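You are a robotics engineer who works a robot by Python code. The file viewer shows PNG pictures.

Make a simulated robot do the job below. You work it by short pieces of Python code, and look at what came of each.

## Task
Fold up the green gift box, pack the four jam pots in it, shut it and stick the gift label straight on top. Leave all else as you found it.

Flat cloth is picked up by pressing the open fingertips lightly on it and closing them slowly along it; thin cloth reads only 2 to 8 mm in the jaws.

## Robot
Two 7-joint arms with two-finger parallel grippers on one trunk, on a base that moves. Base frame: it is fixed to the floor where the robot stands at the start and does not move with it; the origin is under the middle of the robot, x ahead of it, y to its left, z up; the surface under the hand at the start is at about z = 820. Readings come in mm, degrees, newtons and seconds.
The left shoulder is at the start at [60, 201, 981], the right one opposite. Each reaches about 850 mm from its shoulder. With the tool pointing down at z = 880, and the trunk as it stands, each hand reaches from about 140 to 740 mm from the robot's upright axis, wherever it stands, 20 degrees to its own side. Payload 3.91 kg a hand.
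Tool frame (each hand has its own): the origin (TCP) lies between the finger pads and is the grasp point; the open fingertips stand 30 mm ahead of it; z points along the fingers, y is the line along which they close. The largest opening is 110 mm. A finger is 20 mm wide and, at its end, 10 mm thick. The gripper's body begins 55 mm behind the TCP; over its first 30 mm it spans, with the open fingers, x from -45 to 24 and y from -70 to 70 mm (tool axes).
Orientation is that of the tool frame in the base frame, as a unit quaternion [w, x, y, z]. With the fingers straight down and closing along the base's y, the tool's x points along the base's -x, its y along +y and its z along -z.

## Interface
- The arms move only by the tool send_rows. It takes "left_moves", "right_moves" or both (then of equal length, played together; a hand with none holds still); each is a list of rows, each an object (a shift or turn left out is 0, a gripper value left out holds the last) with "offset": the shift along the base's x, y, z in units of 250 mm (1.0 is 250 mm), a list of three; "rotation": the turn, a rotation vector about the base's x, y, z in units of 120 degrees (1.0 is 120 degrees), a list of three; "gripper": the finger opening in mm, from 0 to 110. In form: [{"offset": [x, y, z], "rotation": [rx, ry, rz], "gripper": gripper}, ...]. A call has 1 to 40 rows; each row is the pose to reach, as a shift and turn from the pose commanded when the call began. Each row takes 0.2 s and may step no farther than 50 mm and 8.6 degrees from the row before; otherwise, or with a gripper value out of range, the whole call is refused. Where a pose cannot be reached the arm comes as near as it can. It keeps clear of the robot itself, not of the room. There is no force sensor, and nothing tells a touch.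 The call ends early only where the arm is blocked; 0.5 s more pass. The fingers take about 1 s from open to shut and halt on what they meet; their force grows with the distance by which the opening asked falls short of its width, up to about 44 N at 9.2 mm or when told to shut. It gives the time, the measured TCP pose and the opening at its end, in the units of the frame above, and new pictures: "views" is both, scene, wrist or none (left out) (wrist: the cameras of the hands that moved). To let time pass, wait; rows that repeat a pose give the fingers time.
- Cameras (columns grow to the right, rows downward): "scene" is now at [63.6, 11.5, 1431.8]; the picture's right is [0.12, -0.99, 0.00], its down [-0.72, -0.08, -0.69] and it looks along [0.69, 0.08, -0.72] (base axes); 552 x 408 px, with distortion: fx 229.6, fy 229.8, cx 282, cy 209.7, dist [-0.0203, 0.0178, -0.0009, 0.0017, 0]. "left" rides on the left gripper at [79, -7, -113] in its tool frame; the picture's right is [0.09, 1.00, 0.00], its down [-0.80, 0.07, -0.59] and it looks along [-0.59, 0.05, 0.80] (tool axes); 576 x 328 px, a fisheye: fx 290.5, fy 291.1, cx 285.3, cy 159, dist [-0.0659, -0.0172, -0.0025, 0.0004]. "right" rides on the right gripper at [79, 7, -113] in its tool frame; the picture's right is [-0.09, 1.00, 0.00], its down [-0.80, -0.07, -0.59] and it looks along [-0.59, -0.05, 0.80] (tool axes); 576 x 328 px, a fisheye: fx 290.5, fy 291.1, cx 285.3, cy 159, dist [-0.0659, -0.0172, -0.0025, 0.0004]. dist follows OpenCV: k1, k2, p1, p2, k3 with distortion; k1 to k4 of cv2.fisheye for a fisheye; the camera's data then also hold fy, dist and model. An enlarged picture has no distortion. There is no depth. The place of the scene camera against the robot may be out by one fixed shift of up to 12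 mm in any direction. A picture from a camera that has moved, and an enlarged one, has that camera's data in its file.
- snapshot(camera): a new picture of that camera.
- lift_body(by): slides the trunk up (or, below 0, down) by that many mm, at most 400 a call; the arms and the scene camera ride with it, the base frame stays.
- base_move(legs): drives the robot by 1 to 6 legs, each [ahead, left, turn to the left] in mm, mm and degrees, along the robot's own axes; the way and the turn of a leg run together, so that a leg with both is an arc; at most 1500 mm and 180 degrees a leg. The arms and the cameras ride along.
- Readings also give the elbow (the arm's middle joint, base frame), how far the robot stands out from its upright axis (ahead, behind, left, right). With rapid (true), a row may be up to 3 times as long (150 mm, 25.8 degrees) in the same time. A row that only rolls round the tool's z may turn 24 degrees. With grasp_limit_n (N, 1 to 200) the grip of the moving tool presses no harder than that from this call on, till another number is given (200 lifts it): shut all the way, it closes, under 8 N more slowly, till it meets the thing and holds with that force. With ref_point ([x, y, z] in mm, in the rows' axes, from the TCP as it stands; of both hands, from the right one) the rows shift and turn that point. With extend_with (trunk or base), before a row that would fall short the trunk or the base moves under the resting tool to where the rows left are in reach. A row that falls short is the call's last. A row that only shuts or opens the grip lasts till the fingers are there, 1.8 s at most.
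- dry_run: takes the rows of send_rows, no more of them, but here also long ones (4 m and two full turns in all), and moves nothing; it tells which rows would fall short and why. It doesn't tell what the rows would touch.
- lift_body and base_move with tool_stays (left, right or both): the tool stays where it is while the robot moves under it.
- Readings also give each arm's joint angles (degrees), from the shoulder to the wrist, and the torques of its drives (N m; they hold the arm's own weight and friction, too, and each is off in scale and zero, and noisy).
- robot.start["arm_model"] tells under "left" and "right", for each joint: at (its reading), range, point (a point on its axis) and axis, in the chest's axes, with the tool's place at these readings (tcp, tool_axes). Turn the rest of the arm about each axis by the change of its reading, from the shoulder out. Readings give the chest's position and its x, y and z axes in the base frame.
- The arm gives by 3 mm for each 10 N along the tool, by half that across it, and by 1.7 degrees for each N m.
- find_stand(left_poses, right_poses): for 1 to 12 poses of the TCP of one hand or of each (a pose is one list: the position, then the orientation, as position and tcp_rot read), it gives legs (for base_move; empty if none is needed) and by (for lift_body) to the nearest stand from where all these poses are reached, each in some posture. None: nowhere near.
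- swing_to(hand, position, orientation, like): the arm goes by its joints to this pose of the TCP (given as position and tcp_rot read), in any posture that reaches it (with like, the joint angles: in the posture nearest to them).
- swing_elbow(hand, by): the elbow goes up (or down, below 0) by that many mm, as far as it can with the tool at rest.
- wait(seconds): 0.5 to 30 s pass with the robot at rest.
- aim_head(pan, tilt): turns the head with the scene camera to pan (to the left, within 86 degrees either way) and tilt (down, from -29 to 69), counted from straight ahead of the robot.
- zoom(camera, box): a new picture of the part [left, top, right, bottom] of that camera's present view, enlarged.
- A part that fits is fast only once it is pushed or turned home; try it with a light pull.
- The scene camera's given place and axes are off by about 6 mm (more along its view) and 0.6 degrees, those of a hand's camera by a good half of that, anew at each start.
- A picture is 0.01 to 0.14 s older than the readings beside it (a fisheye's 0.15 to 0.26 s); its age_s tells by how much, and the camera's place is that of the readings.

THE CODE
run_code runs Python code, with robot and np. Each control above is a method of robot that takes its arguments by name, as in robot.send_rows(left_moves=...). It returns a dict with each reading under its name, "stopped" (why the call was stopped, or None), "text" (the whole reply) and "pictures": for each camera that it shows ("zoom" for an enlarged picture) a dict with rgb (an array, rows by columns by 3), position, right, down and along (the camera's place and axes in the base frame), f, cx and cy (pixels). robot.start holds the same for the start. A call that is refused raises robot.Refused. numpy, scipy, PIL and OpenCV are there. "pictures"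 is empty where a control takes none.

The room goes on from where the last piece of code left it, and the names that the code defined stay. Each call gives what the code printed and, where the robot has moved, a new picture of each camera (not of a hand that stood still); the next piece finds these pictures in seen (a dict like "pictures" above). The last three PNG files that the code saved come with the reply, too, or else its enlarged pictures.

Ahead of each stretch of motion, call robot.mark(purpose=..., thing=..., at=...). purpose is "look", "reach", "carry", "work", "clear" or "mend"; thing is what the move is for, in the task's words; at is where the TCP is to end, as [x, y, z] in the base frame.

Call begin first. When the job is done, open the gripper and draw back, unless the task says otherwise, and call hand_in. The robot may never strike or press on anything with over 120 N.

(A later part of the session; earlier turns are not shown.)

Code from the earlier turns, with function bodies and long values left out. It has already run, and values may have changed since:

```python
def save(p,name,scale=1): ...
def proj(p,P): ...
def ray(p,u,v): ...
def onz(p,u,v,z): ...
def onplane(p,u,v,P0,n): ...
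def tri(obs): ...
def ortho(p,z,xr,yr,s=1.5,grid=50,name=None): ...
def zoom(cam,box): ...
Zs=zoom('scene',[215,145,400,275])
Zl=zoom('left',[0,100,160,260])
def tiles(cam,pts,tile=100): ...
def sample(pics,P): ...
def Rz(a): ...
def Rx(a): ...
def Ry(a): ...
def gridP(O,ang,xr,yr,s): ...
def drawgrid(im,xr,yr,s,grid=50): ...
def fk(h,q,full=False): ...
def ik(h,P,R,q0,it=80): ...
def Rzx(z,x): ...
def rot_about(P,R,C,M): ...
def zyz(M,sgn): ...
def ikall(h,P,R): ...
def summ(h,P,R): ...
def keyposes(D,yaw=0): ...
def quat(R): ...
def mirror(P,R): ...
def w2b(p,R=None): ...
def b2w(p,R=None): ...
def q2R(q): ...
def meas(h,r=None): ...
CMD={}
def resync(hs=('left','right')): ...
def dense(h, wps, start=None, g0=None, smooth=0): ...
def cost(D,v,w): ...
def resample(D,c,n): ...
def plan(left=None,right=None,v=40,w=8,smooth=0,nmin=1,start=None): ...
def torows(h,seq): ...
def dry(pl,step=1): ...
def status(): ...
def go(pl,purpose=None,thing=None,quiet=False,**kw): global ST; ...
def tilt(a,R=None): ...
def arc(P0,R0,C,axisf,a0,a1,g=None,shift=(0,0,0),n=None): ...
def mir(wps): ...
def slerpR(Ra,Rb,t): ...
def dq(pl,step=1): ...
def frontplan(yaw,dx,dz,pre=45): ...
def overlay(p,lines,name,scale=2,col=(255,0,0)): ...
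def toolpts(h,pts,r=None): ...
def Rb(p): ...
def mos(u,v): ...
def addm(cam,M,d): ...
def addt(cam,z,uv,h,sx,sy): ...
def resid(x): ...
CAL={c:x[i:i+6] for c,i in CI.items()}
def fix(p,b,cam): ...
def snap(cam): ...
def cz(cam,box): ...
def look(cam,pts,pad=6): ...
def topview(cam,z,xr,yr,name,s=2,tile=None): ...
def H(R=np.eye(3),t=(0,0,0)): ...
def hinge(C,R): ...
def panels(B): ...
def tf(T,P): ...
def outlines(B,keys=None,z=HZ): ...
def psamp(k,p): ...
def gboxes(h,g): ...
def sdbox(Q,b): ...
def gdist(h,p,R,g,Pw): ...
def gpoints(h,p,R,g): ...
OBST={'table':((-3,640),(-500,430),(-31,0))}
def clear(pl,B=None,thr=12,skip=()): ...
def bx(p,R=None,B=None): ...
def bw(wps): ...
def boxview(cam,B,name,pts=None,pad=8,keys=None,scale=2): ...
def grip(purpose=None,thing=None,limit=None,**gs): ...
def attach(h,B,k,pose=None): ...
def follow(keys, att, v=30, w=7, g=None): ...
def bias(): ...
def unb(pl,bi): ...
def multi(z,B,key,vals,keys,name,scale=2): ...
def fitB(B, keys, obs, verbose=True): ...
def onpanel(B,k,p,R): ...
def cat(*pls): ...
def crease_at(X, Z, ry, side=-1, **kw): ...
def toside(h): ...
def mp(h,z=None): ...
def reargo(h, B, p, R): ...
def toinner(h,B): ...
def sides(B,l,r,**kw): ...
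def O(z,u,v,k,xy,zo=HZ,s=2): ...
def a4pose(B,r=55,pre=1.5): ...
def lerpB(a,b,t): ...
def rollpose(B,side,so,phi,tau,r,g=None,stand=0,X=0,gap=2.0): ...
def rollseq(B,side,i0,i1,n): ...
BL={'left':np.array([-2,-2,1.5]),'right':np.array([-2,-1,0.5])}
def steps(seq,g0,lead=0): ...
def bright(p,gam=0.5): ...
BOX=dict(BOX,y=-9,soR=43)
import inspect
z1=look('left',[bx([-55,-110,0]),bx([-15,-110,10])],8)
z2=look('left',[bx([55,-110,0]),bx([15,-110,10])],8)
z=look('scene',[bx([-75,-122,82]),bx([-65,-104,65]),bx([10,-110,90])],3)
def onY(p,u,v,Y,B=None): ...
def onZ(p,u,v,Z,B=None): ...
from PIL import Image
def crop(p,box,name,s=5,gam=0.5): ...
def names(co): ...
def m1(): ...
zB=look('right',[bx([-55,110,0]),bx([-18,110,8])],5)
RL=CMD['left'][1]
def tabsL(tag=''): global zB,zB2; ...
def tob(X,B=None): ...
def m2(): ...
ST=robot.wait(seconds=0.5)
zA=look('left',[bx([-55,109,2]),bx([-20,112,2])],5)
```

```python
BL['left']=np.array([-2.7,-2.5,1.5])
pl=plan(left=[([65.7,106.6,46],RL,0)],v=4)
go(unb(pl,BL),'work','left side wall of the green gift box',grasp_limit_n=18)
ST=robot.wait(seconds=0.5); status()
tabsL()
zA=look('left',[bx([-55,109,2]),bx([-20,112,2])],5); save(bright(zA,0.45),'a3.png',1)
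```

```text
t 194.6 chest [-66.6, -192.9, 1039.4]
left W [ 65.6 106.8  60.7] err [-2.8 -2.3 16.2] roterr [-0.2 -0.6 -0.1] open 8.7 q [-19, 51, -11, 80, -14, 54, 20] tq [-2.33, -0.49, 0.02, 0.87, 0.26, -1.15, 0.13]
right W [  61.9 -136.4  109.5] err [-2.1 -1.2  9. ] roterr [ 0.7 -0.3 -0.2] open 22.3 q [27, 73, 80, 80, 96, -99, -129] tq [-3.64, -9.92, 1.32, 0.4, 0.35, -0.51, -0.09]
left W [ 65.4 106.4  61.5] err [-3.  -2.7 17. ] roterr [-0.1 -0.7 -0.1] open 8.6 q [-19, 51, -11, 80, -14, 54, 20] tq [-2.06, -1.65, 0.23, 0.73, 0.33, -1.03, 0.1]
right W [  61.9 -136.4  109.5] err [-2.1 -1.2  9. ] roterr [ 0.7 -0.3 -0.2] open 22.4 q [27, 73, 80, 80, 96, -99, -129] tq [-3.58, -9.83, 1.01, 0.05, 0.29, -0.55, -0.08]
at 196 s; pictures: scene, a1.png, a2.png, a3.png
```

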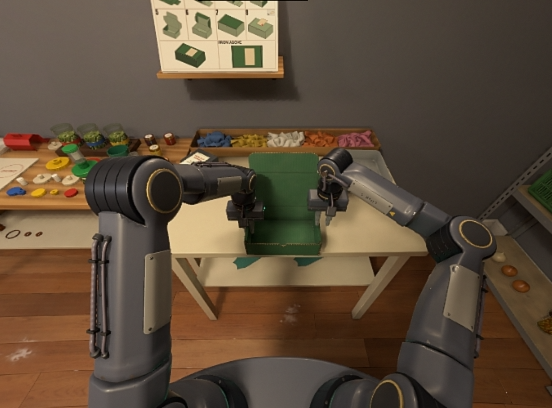

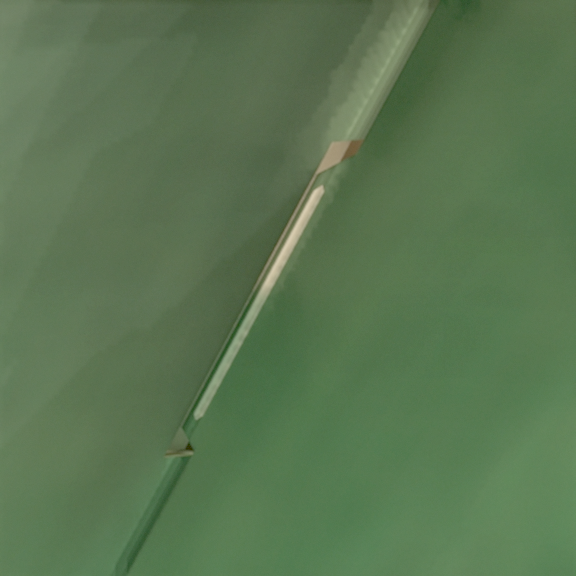

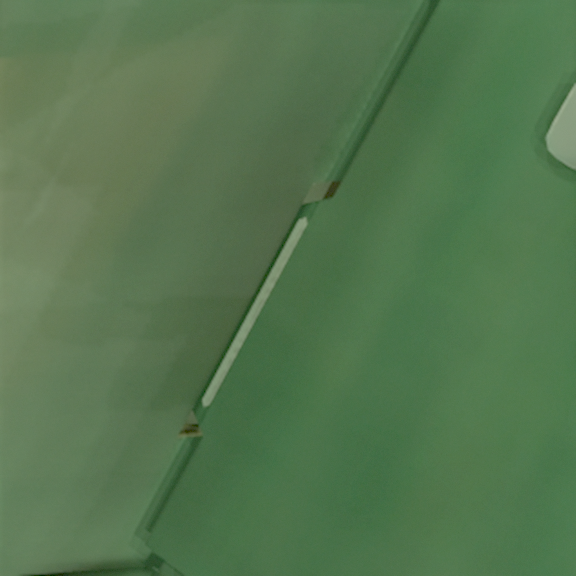

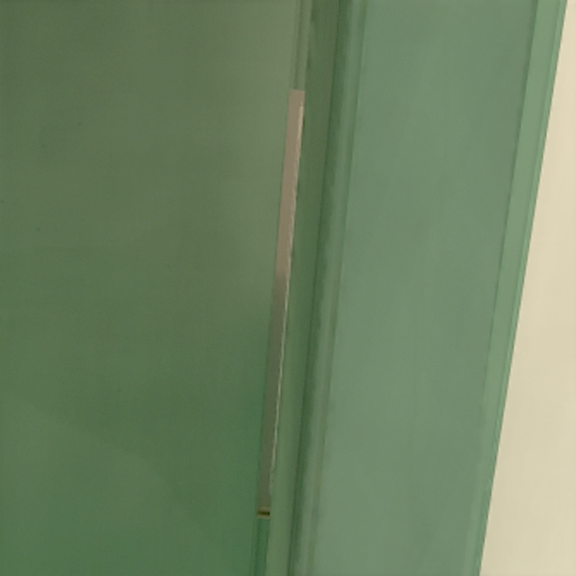

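```python
pl=plan(left=[([65.7,109.6,46],RL,0)],v=1.5)
go(unb(pl,BL),'work','left side wall of the green gift box',grasp_limit_n=15)
ST=robot.wait(seconds=0.5); status()
tabsL()
zA=look('left',[bx([-55,109,2]),bx([-20,112,2])],5); save(bright(zA,0.45),'a3.png',1)
```

```text
t 196.7 chest [-66.0, -193.8, 1038.9]
left W [ 67.  106.5  53.9] err [-1.4 -5.6  9.4] roterr [-0.2 -0.6 -0.2] open 9.5 q [-19, 52, -11, 80, -14, 53, 19] tq [-2.54, -7.97, -1.24, -1.66, -0.98, -0.11, 0.09]
right W [  62.  -136.4  109.4] err [-2.  -1.2  8.9] roterr [ 0.8 -0.1 -0.1] open 22.4 q [27, 73, 81, 80, 96, -99, -129] tq [-3.28, -9.98, 0.58, -0.61, -0.23, -0.34, -0.1]
left W [ 67.1 106.4  53.7] err [-1.3 -5.7  9.2] roterr [-0.1 -0.4 -0.2] open 9.4 q [-19, 52, -11, 80, -14, 53, 19] tq [-1.83, -8.18, -1.06, -1.77, -0.88, -0.12, 0.0]
right W [  62.1 -136.4  109.4] err [-1.9 -1.2  8.9] roterr [ 0.8 -0.1 -0.1] open 22.4 q [27, 73, 81, 80, 96, -99, -129] tq [-3.33, -10.35, 1.19, -0.51, -0.31, -0.3, -0.18]
at 197 s; pictures: scene, left, a1.png, a2.png, a3.png
```

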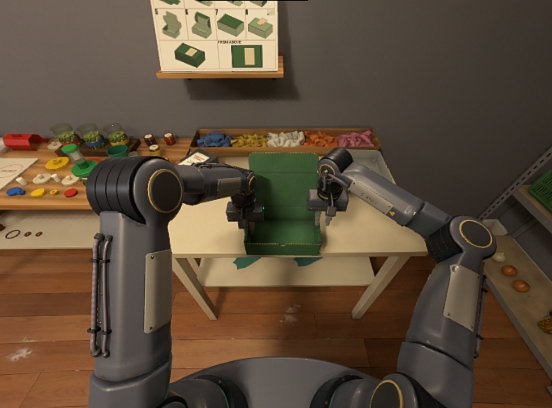

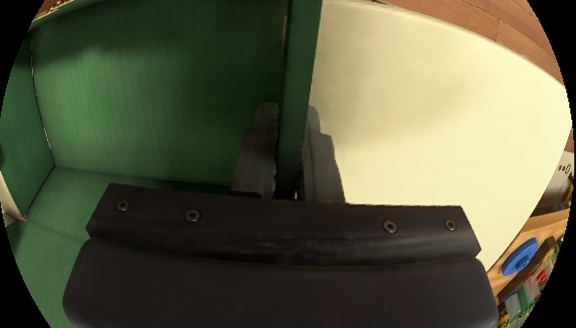

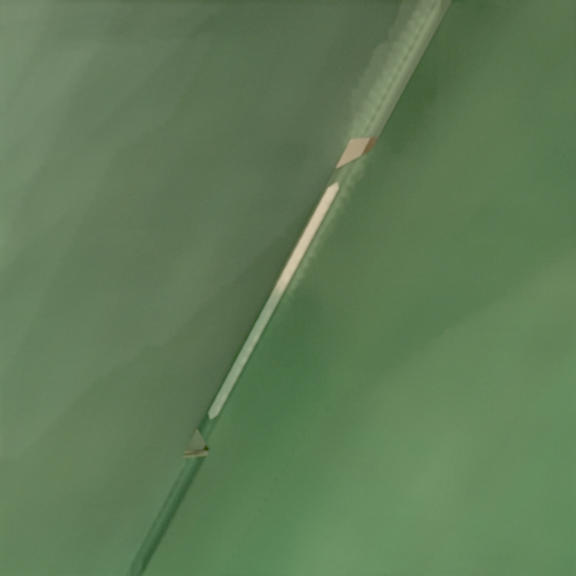

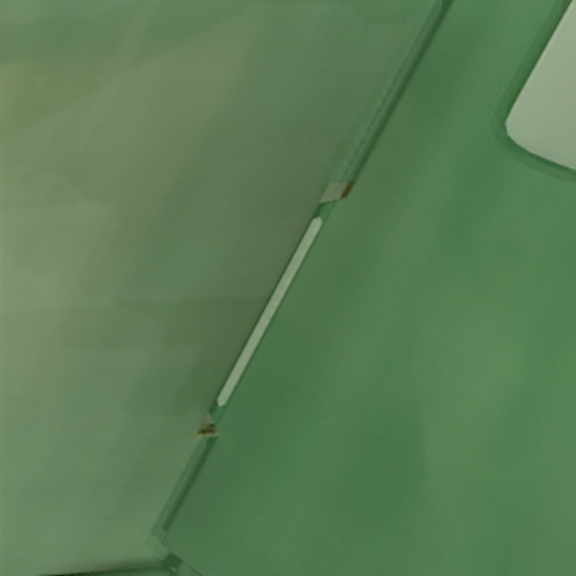

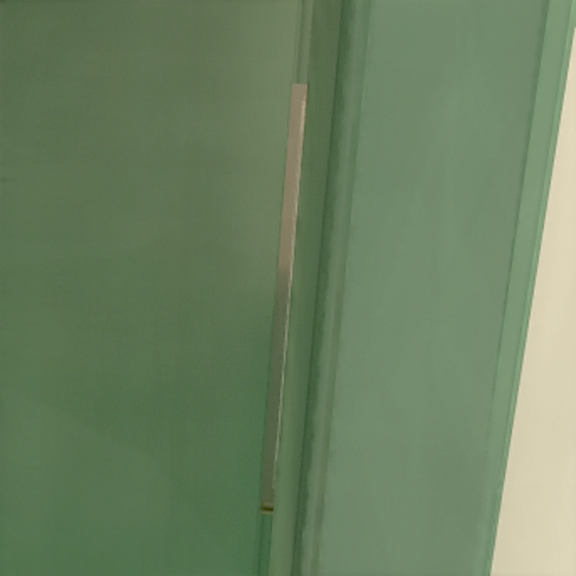

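```python
pl={'left':[(np.array([66.0,107.5,48.0]),RL,22),(np.array([66.5,106.4,52.0]),RL,22),(np.array([66.5,106.4,54.0]),RL,22),(np.array([66.5,106.4,58.0]),RL,22),(np.array([66.5,106.4,62.0]),RL,22)]}
go(unb(pl,BL),'work','left side wall of the green gift box')
ST=robot.wait(seconds=0.5); status()
tabsL()
zA=look('left',[bx([-55,109,2]),bx([-20,112,2])],5); save(bright(zA,0.45),'a3.png',1)
```

```text
t 198.7 chest [-65.1, -193.8, 1038.9]
left W [ 67.6 106.5  63.4] err [-1.6 -2.4  2.9] roterr [ 0.1 -0.2 -0.1] open 22.3 q [-19, 51, -11, 80, -14, 54, 20] tq [-6.76, -15.01, 0.95, -5.38, -0.03, -0.04, 0.01]
right W [  62.1 -136.2  109.4] err [-1.9 -1.   8.9] roterr [ 0.4 -0.2 -0.1] open 22.2 q [27, 72, 81, 81, 96, -99, -129] tq [-3.29, -10.08, 1.51, -0.48, -0.26, 0.05, -0.02]
left W [ 67.6 106.5  63.2] err [-1.6 -2.4  2.7] roterr [ 0.1 -0.2 -0.1] open 22.3 q [-19, 51, -11, 80, -14, 54, 20] tq [-6.58, -15.21, 0.92, -5.12, -0.04, -0.04, 0.0]
right W [  62.1 -136.2  109.4] err [-1.9 -1.   8.9] roterr [ 0.6 -0.  -0.1] open 22.3 q [27, 72, 81, 81, 96, -99, -129] tq [-3.17, -10.22, 1.23, -0.34, -0.35, 0.06, -0.02]
at 199 s; pictures: scene, left, a1.png, a2.png, a3.png
```

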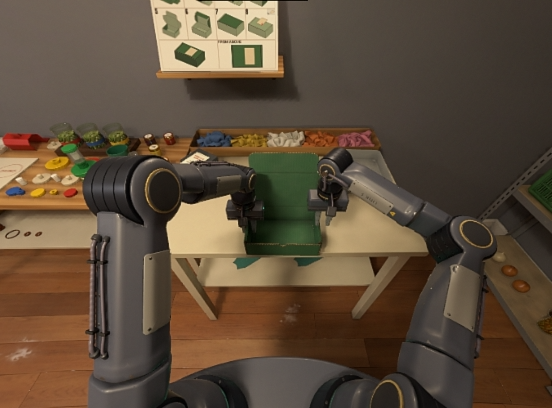

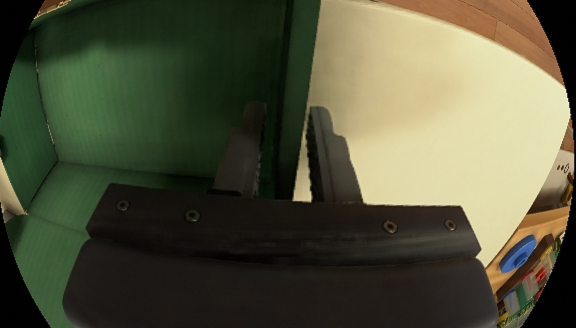

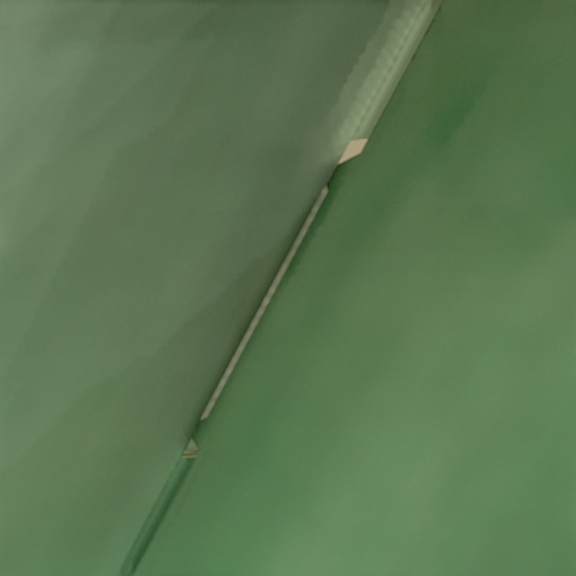

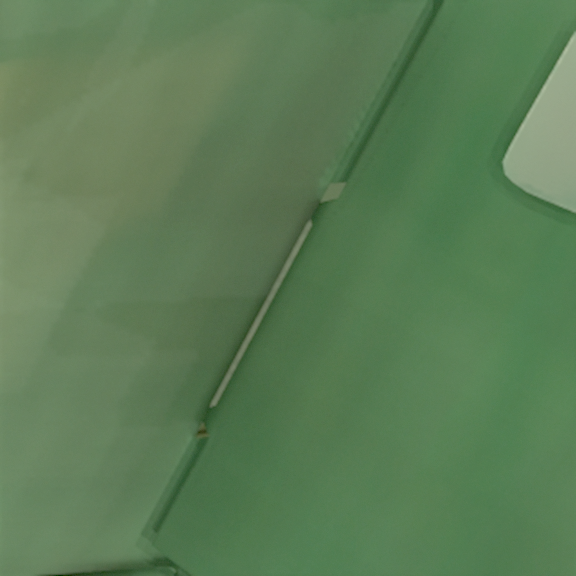

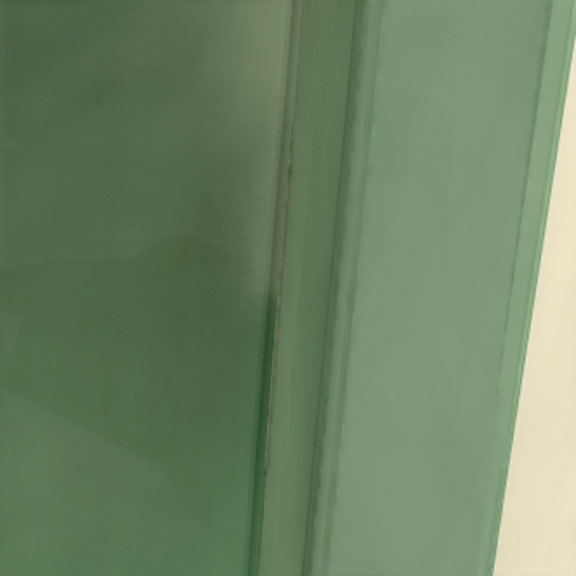

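```python
BL['left']=np.array([-1.8,-2.4,1.5]); BL['right']=np.array([-1.9,-1.2,1.5])
RR=CMD['right'][1]
def rowsof(pts,R): return [(np.array(p[:3],float),R,p[3]) for p in pts]
pl={'left':rowsof([(67,106.4,80,22),(66.5,106.4,100,22),(66,107,113,22),(66,113,115,22),(66,116.2,113,22),(66,116.2,109,22),(66,116.2,105,22),(66,116.2,101,22),(66,116.2,101,22)],RL),
    'right':rowsof([(62.2,-136,108,22),(62.3,-135,114,22),(62.5,-128,115,22),(62.6,-124.5,112,22),(62.7,-124.5,98,22),(62.7,-124.5,82,22),(62.7,-124.6,70,22),(62.7,-124.6,68,0),(62.7,-124.6,68,0)],RR)}
go(unb(pl,BL),'work','side walls of the green gift box',grasp_limit_n=30)
ST=robot.wait(seconds=0.6); status()
def tabsR():
    global z1,z2
    z1=look('left',[bx([-55,-110,0]),bx([-18,-110,8])],5); save(bright(z1,0.5),'b1.png',1)
    z2=look('left',[bx([55,-110,0]),bx([22,-110,8])],5); save(bright(z2,0.5),'b2.png',1)
def tabs4():
    tabsL(); tabsR()
    im=Image.new('RGB',(1152,1152))
    for i,n in enumerate(('a1.png','a2.png','b1.png','b2.png')): im.paste(Image.open(n).resize((576,576)),(576*(i%2),576*(i//2)))
    import os
    for n in ('a1.png','a2.png','b1.png','b2.png'): os.remove(n)
    im.save('tabs.png')
tabs4()
```

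```text
t 201.9 chest [-63.0, -192.8, 1040.5]
left W [ 67.1 115.9 109. ] err [-0.7 -2.7  9.5] roterr [-0.1 -0.2 -0.1] open 22.3 q [-20, 46, -11, 79, -13, 60, 18] tq [-4.04, -8.59, 0.35, -1.75, -0.14, -0.08, 0.01]
right W [  62.3 -124.6   67.4] err [-2.3 -1.2  0.9] roterr [-0.  -0.1 -0.1] open 8.7 q [28, 77, 78, 82, 93, -96, -127] tq [-5.66, -17.24, 6.07, -0.7, 0.09, -0.5, -0.12]
left W [ 67.1 115.9 109. ] err [-0.7 -2.7  9.5] roterr [-0.4 -0.3  0. ] open 22.3 q [-20, 46, -11, 79, -13, 60, 18] tq [-4.08, -8.61, 0.33, -1.77, -0.24, -0.12, 0.01]
right W [  62.3 -124.6   67.4] err [-2.3 -1.2  0.9] roterr [-0.  -0.1 -0.1] open 8.7 q [28, 77, 78, 82, 93, -96, -127] tq [-5.55, -16.95, 6.17, -0.6, -0.05, -0.5, -0.02]
at 203 s; pictures: scene, right, left, tabs.png
```

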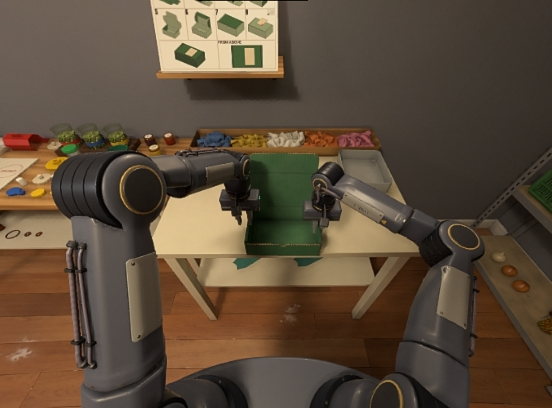

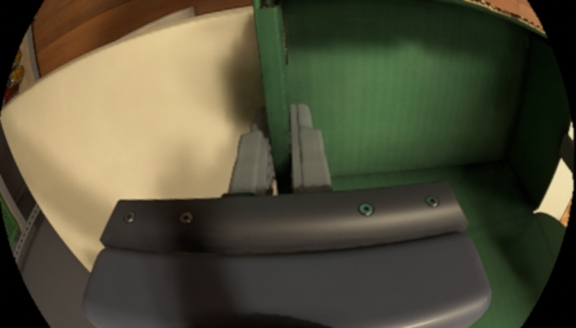

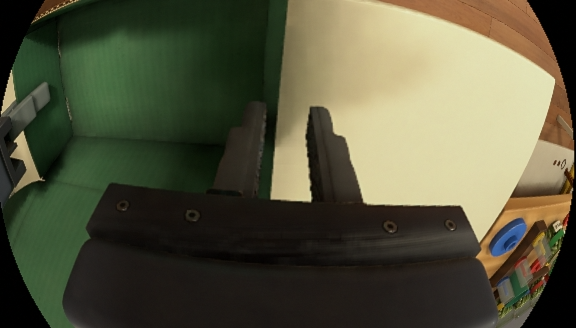

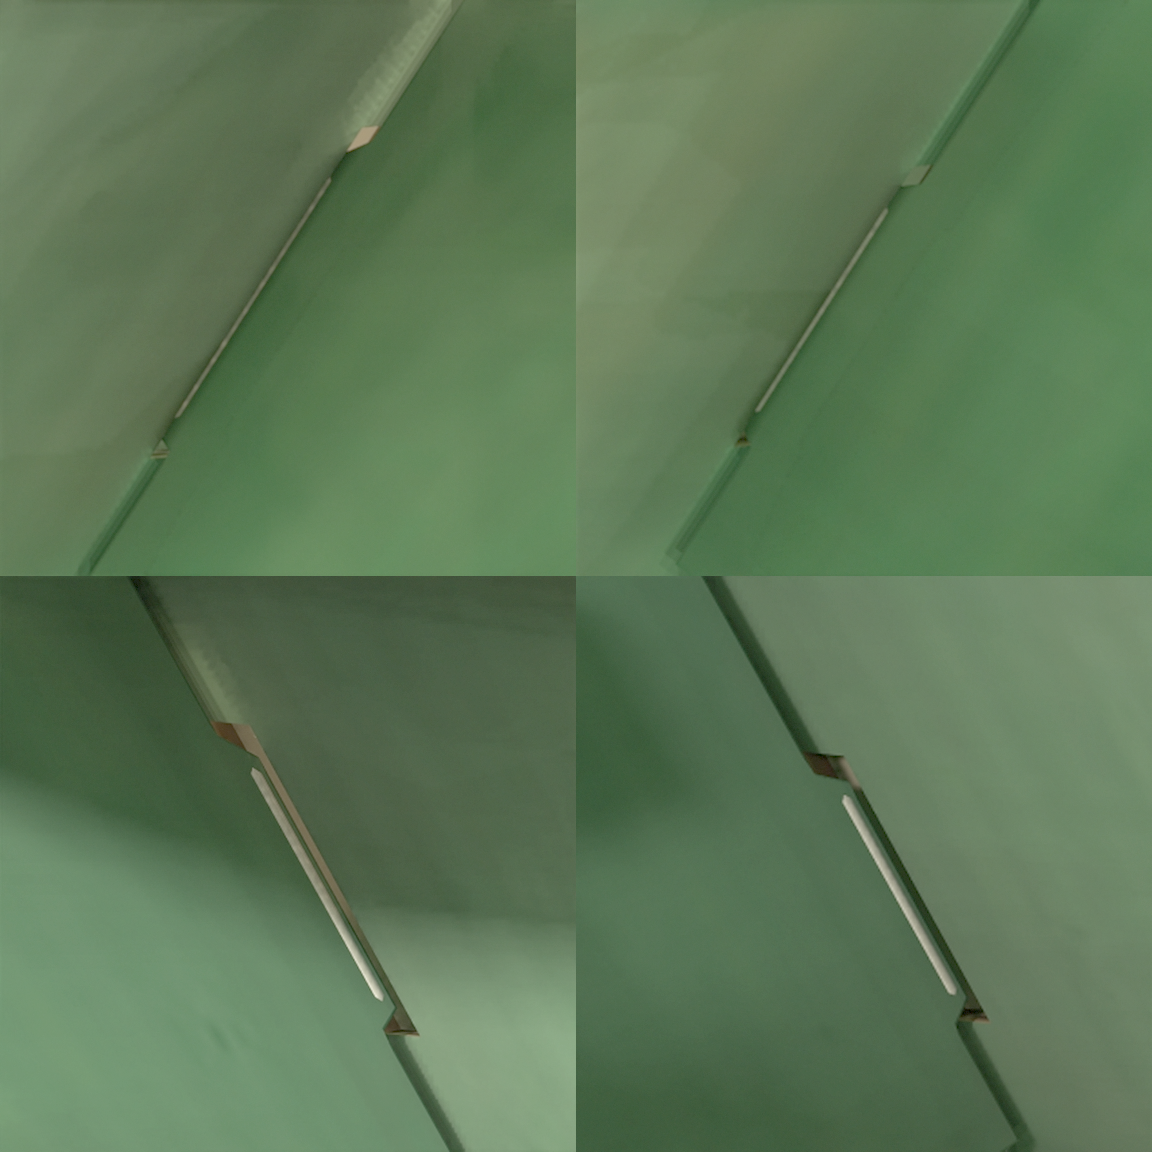

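```python
BL['right']=np.array([-2.2,-1.2,1.0])
pl={'right':rowsof([(62.3,-125.2,63.5,0),(62.3,-126,59.5,0),(62.3,-127,55.5,0),(62.3,-127.7,52,0),(62.3,-127.7,50,0)],RR)}
go(unb(pl,BL),'work','right side wall of the green gift box',grasp_limit_n=16)
ST=robot.wait(seconds=0.5); status()
tabs4()
```

```text
t 203.9 chest [-67.5, -192.7, 1040.8]
left W [ 67.1 116.3 109. ] err [-0.7 -2.3  9.5] roterr [-0.5 -0.3  0. ] open 22.3 q [-20, 46, -11, 79, -13, 60, 18] tq [-3.75, -8.59, 0.28, -1.42, -0.29, 0.04, -0.01]
right W [  64.  -125.8   59.7] err [-0.5  0.7 10.7] roterr [ 0.3 -0.6  0.1] open 9.2 q [28, 77, 77, 82, 92, -94, -127] tq [-1.08, -10.72, -0.02, -1.5, -0.66, -0.64, -0.15]
left W [ 67.1 116.3 109. ] err [-0.7 -2.3  9.5] roterr [-0.4 -0.3  0. ] open 22.3 q [-20, 46, -11, 79, -13, 60, 18] tq [-3.98, -8.61, 0.15, -1.42, -0.29, 0.06, 0.0]
right W [  64.  -125.8   59.3] err [-0.5  0.7 10.3] roterr [ 0.3 -0.6  0.1] open 9.3 q [28, 77, 77, 82, 92, -94, -127] tq [-1.08, -10.71, 0.15, -0.89, -0.6, -0.68, -0.04]
at 204 s; pictures: scene, right, tabs.png
```

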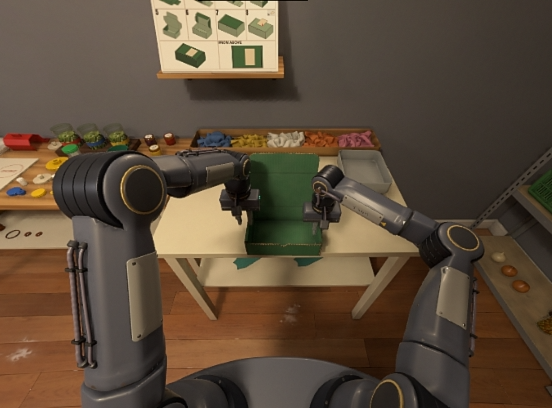

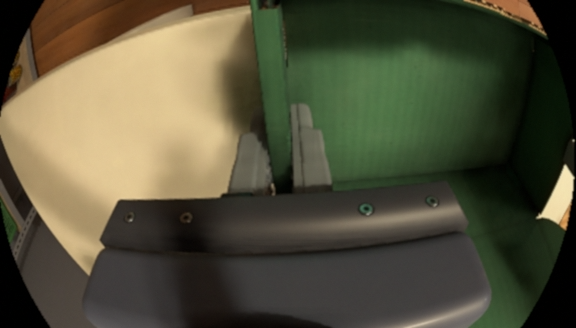

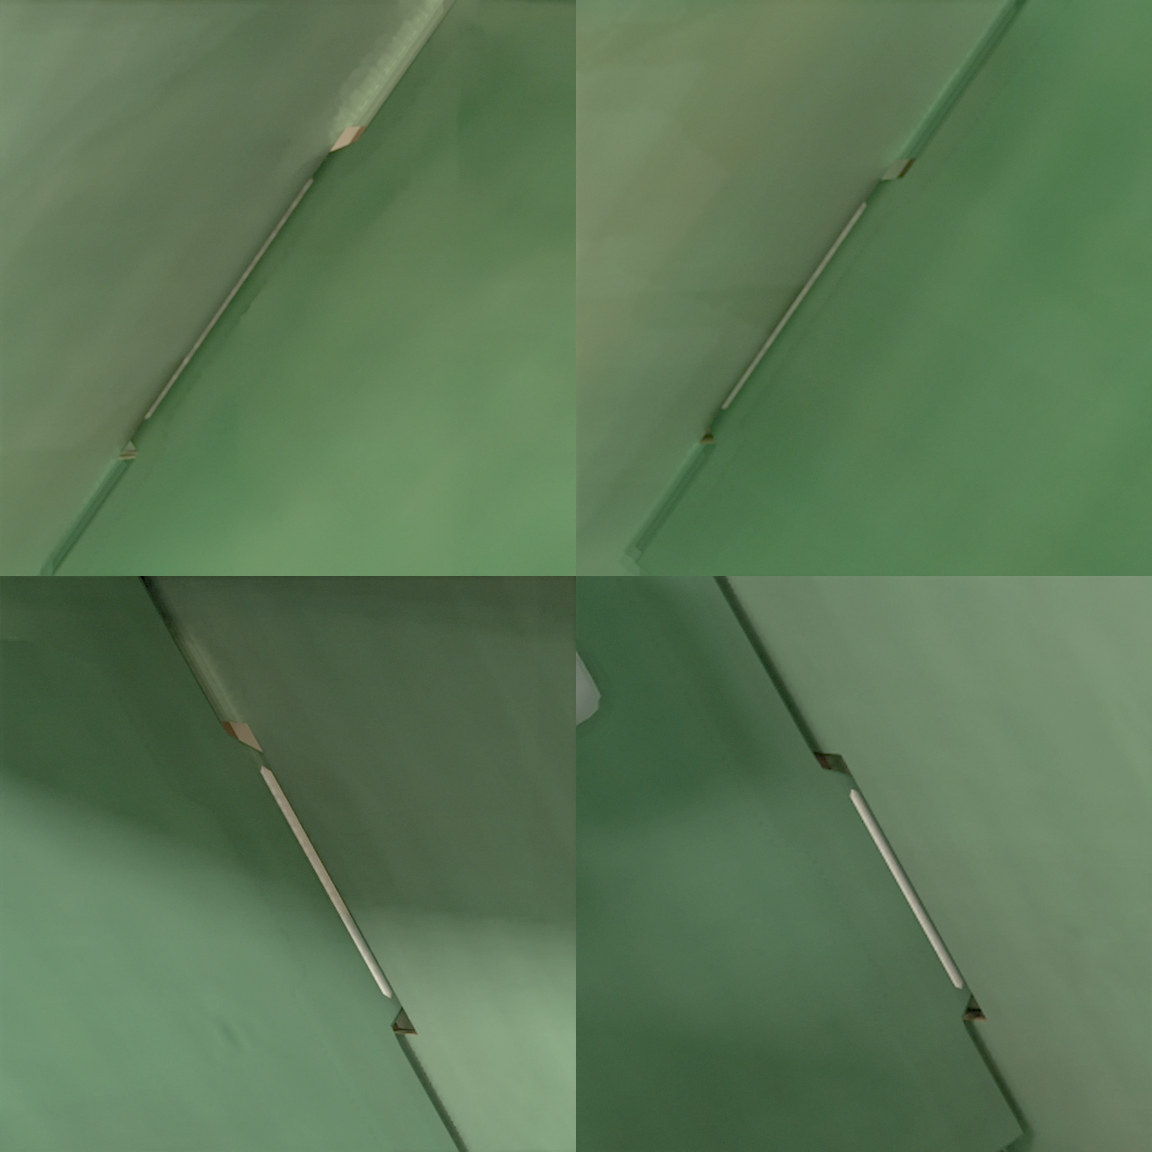

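```python
pl={'right':rowsof([(62.5,-126,53,22),(63,-125.2,58,22),(63,-125,61,22),(63,-125,72,22),(63,-125,92,22),(63,-125,110,22),(63,-129,115,22),(63,-134.8,114,22),(63,-134.8,109,22),(63,-134.8,105,22),(63,-134.8,101,22)],RR)}
go(unb(pl,BL),'work','top of the right side wall of the green gift box',grasp_limit_n=20)
tabs4()
z=look('scene',[bx([-80,-125,0]),bx([80,125,80]),bx([-80,125,0]),bx([-80,-125,80])],5); save(bright(z,0.7),'a3.png',2)
```

```text
t 206.8 chest [-67.3, -193.2, 1040.6]
left W [ 67.  115.9 109. ] err [-0.8 -2.7  9.5] roterr [-0.4 -0.4  0. ] open 22.3 q [-20, 46, -11, 79, -13, 60, 18] tq [-3.66, -7.95, 0.32, -1.55, -0.15, 0.22, -0.06]
right W [  62.1 -134.5  108.2] err [-3.1 -0.9  8.2] roterr [0.1 0.1 0.2] open 21.9 q [27, 73, 80, 80, 96, -99, -129] tq [-3.38, -10.28, 1.57, -1.05, -0.52, 0.23, 0.01]
at 207 s; pictures: scene, right, tabs.png, a3.png
```

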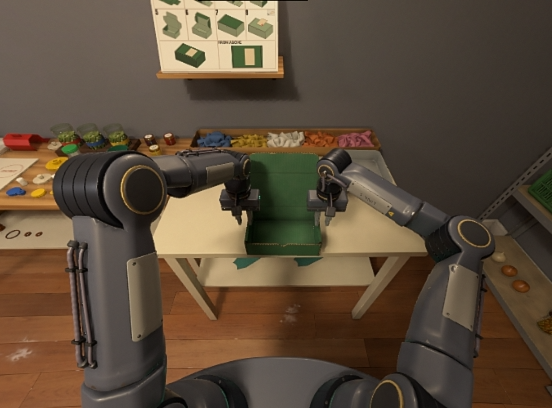

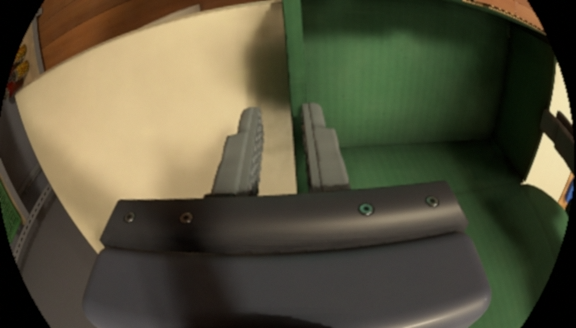

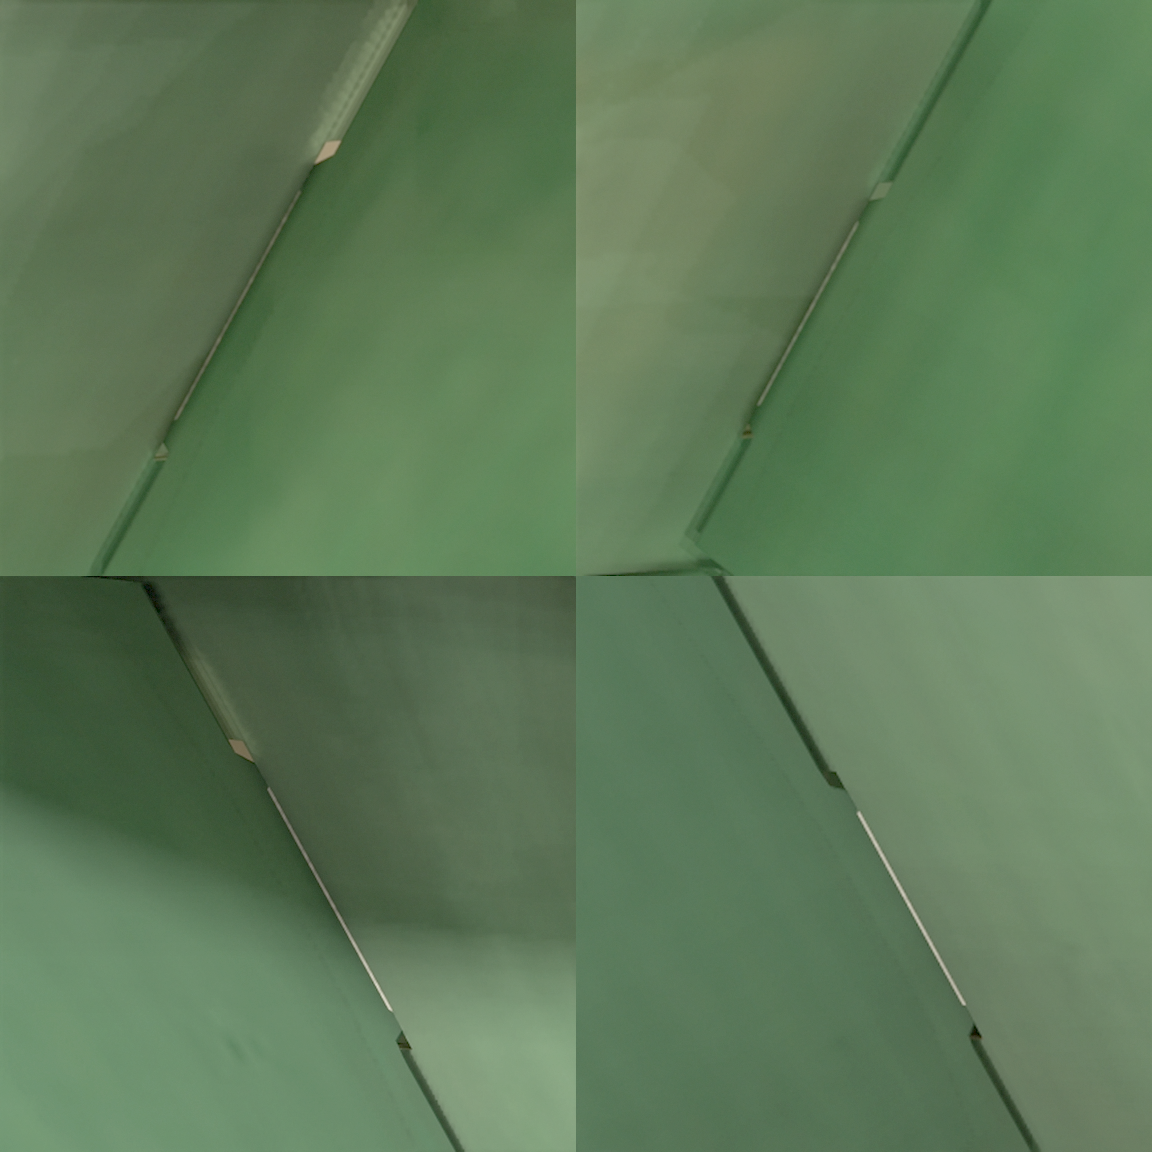

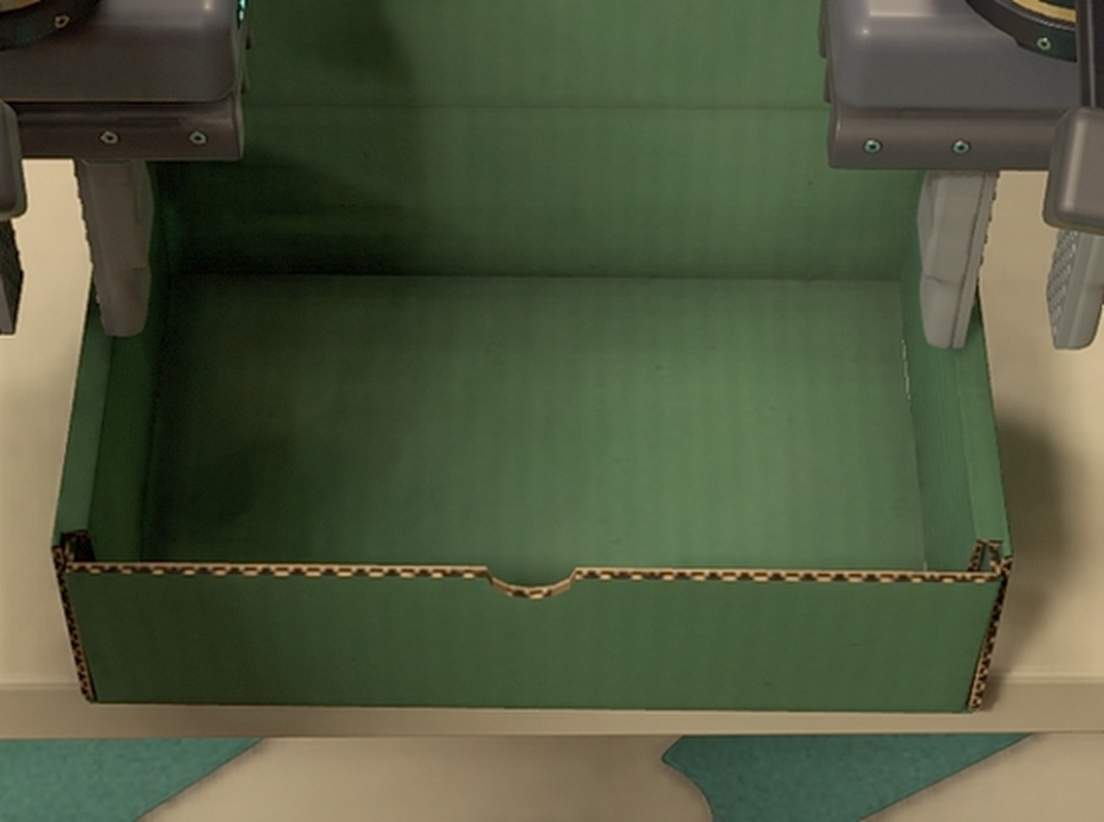

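```python
zP=cz('scene',[125,115,215,185]); save(zP,'a1.png',2)
zT=cz('scene',[0,100,260,295]); save(zT,'a2.png',2)
print(CAL); print(OBST)
print(b2w([-67.3,-193.9,820]))
```

```text
{'scene': array([  4.06, -12.4 ,  13.46,  -0.17,   0.15,   0.06]), 'left': array([ 0.34,  0.46,  3.88,  0.16, -0.38, -0.19]), 'right': array([ 1.46, -1.24, -3.45, -0.24,  0.44, -0.11])}
{'table': ((-3, 640), (-500, 430), (-31, 0))}
[-483.01    0.31    0.  ]
at 207 s; pictures: a1.png, a2.png
```

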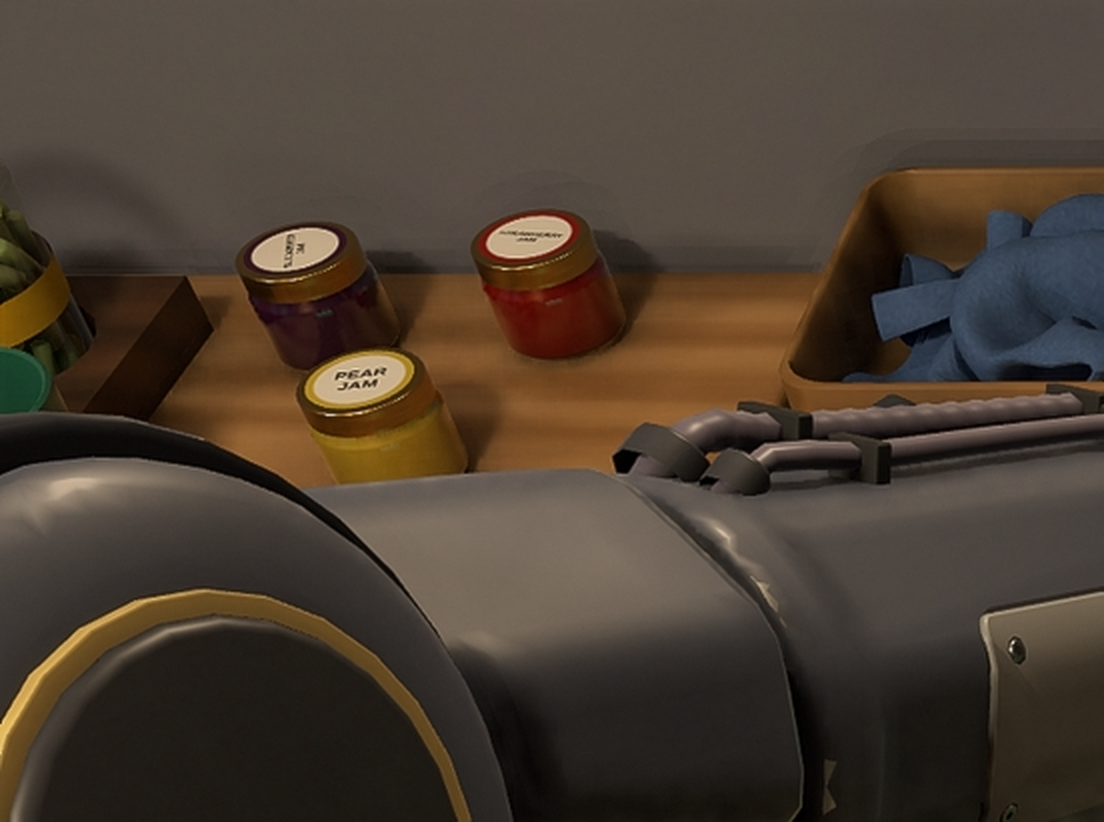

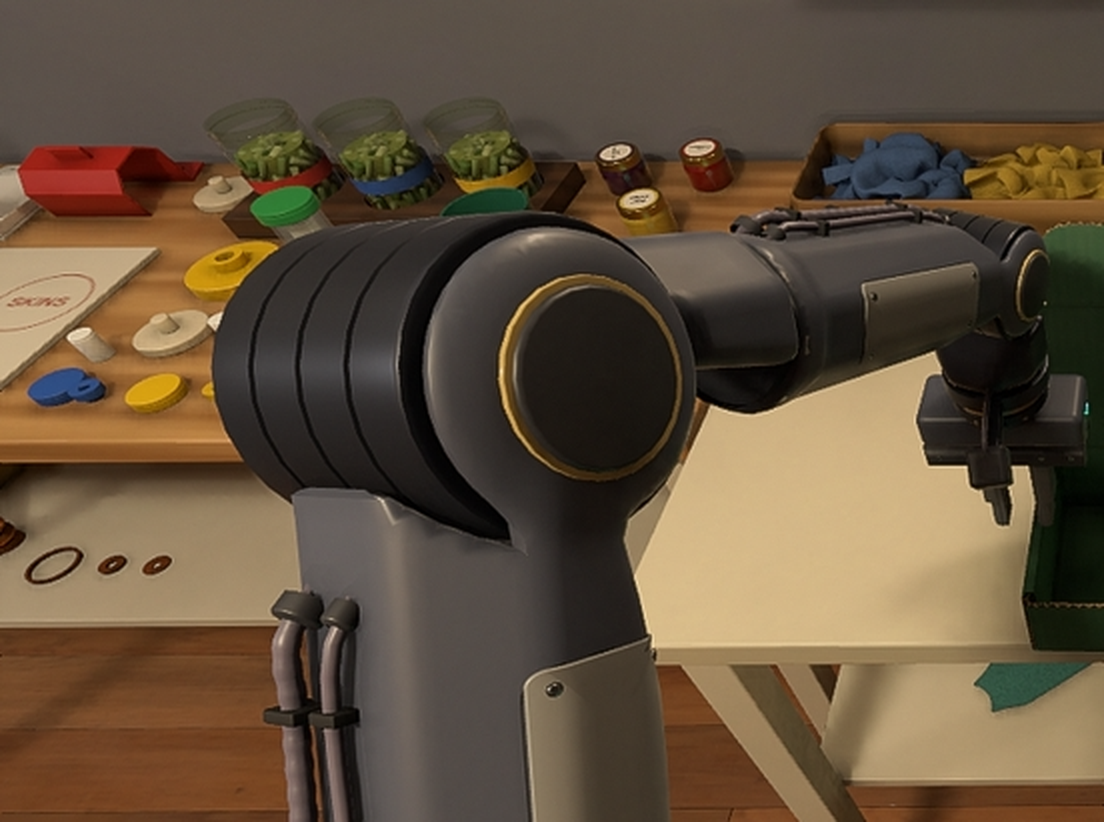

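```python
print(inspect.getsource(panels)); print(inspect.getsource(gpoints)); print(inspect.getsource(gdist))
def m3():
    P=panels(dict(BOX,x=0,y=0,rz=0,back=90,front=90,lid=0))
    for k in ('lid','tuck','dfL','back','front'): print(k,np.round(tf(P[k][0],np.c_[np.array(P[k][1]),np.zeros(len(P[k][1]))]),1).tolist())
m3()
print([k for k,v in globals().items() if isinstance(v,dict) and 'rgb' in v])
```

```text
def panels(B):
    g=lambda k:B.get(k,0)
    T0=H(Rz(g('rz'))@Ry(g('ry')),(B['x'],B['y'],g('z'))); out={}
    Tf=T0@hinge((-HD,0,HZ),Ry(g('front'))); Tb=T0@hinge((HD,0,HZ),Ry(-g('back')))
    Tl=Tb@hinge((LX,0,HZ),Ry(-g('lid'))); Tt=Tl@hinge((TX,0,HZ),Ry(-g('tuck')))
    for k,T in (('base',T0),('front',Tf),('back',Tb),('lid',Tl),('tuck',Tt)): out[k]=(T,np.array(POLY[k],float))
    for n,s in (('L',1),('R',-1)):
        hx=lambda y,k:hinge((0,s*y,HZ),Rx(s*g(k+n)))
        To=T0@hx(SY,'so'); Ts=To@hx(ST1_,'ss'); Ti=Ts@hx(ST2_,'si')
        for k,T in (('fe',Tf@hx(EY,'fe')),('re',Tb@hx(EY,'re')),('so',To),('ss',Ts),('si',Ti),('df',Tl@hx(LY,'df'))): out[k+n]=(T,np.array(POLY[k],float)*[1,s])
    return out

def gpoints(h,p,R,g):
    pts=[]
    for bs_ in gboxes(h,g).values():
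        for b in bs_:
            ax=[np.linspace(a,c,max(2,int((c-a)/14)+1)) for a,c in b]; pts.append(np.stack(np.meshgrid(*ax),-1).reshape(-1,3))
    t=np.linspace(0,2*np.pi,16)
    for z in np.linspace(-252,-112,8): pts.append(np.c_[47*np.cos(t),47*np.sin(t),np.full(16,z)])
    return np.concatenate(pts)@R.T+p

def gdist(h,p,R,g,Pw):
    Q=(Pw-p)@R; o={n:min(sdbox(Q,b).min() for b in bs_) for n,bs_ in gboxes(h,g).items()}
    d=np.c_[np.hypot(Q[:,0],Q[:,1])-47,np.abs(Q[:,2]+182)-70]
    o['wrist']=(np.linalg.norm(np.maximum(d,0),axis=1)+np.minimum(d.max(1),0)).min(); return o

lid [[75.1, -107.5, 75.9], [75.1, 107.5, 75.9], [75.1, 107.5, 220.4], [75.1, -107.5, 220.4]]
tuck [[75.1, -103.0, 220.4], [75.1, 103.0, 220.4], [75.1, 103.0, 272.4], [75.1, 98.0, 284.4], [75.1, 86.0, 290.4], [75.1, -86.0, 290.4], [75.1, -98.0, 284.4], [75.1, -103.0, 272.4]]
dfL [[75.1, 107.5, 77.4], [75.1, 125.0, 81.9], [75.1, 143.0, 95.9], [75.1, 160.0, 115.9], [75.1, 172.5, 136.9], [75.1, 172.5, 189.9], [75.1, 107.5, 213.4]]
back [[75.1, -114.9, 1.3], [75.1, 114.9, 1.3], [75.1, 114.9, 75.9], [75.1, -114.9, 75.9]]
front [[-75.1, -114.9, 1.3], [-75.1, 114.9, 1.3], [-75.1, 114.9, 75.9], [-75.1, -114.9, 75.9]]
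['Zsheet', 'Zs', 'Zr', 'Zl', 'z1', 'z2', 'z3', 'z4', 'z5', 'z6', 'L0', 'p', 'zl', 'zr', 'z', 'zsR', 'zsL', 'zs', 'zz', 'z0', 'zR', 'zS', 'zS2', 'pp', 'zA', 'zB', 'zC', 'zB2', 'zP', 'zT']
at 207 s; pictures: none, as the robot has not moved
```

```python
for k in ('Zsheet','Zs','Zr','Zl','z3','z4','z5','z6','L0','p','zl','zr','zsR','zsL','zs','zz'):
    v=globals()[k]; print(k,np.round(v['position']),np.round(v['along'],2),round(v['f']),v['rgb'].shape)
S0=robot.start['pictures']['scene']; save(S0,'a1.png',2)
save(Zl,'a2.png',2); save(Zs,'a3.png',2)
```

```text
Zsheet [  81.   16. 1494.] [ 0.97  0.14 -0.21] 1886 (411, 552, 3)
Zs [  62.    1. 1429.] [ 0.67  0.   -0.74] 683 (411, 552, 3)
Zr [ 357.  -90. 1143.] [ 0.59 -0.05 -0.81] 290 (328, 576, 3)
Zl [ 158.  417. 1238.] [ 0.59  0.05 -0.8 ] 134 (576, 576, 3)
z3 [  16. -185. 1486.] [ 0.66  0.09 -0.75] 2891 (411, 552, 3)
z4 [  62.    1. 1429.] [ 0.67  0.   -0.74] 1559 (411, 552, 3)
z5 [ 158.  417. 1238.] [ 0.59  0.05 -0.8 ] 762 (576, 576, 3)
z6 [  62.    1. 1429.] [ 0.67  0.   -0.74] 1616 (411, 552, 3)
L0 [ 158.  417. 1237.] [ 0.59  0.05 -0.8 ] 290 (328, 576, 3)
p [386. -28. 991.] [ 0.58  0.12 -0.81] 1070 (576, 576, 3)
zl [386. -30. 993.] [ 0.59  0.11 -0.8 ] 361 (576, 576, 3)
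zr [ 412. -263. 1001.] [ 0.57  0.25 -0.78] 361 (576, 576, 3)
zsR [  -4. -182. 1489.] [ 0.66  0.1  -0.74] 1570 (411, 552, 3)
zsL [  -4. -182. 1489.] [ 0.66  0.1  -0.74] 1035 (411, 552, 3)
zs [  16. -185. 1489.] [ 0.66  0.09 -0.75] 896 (411, 552, 3)
zz [ 486. -155. 1035.] [ 0.05 -0.6  -0.8 ] 1334 (576, 576, 3)
at 207 s; pictures: a1.png, a2.png, a3.png
```

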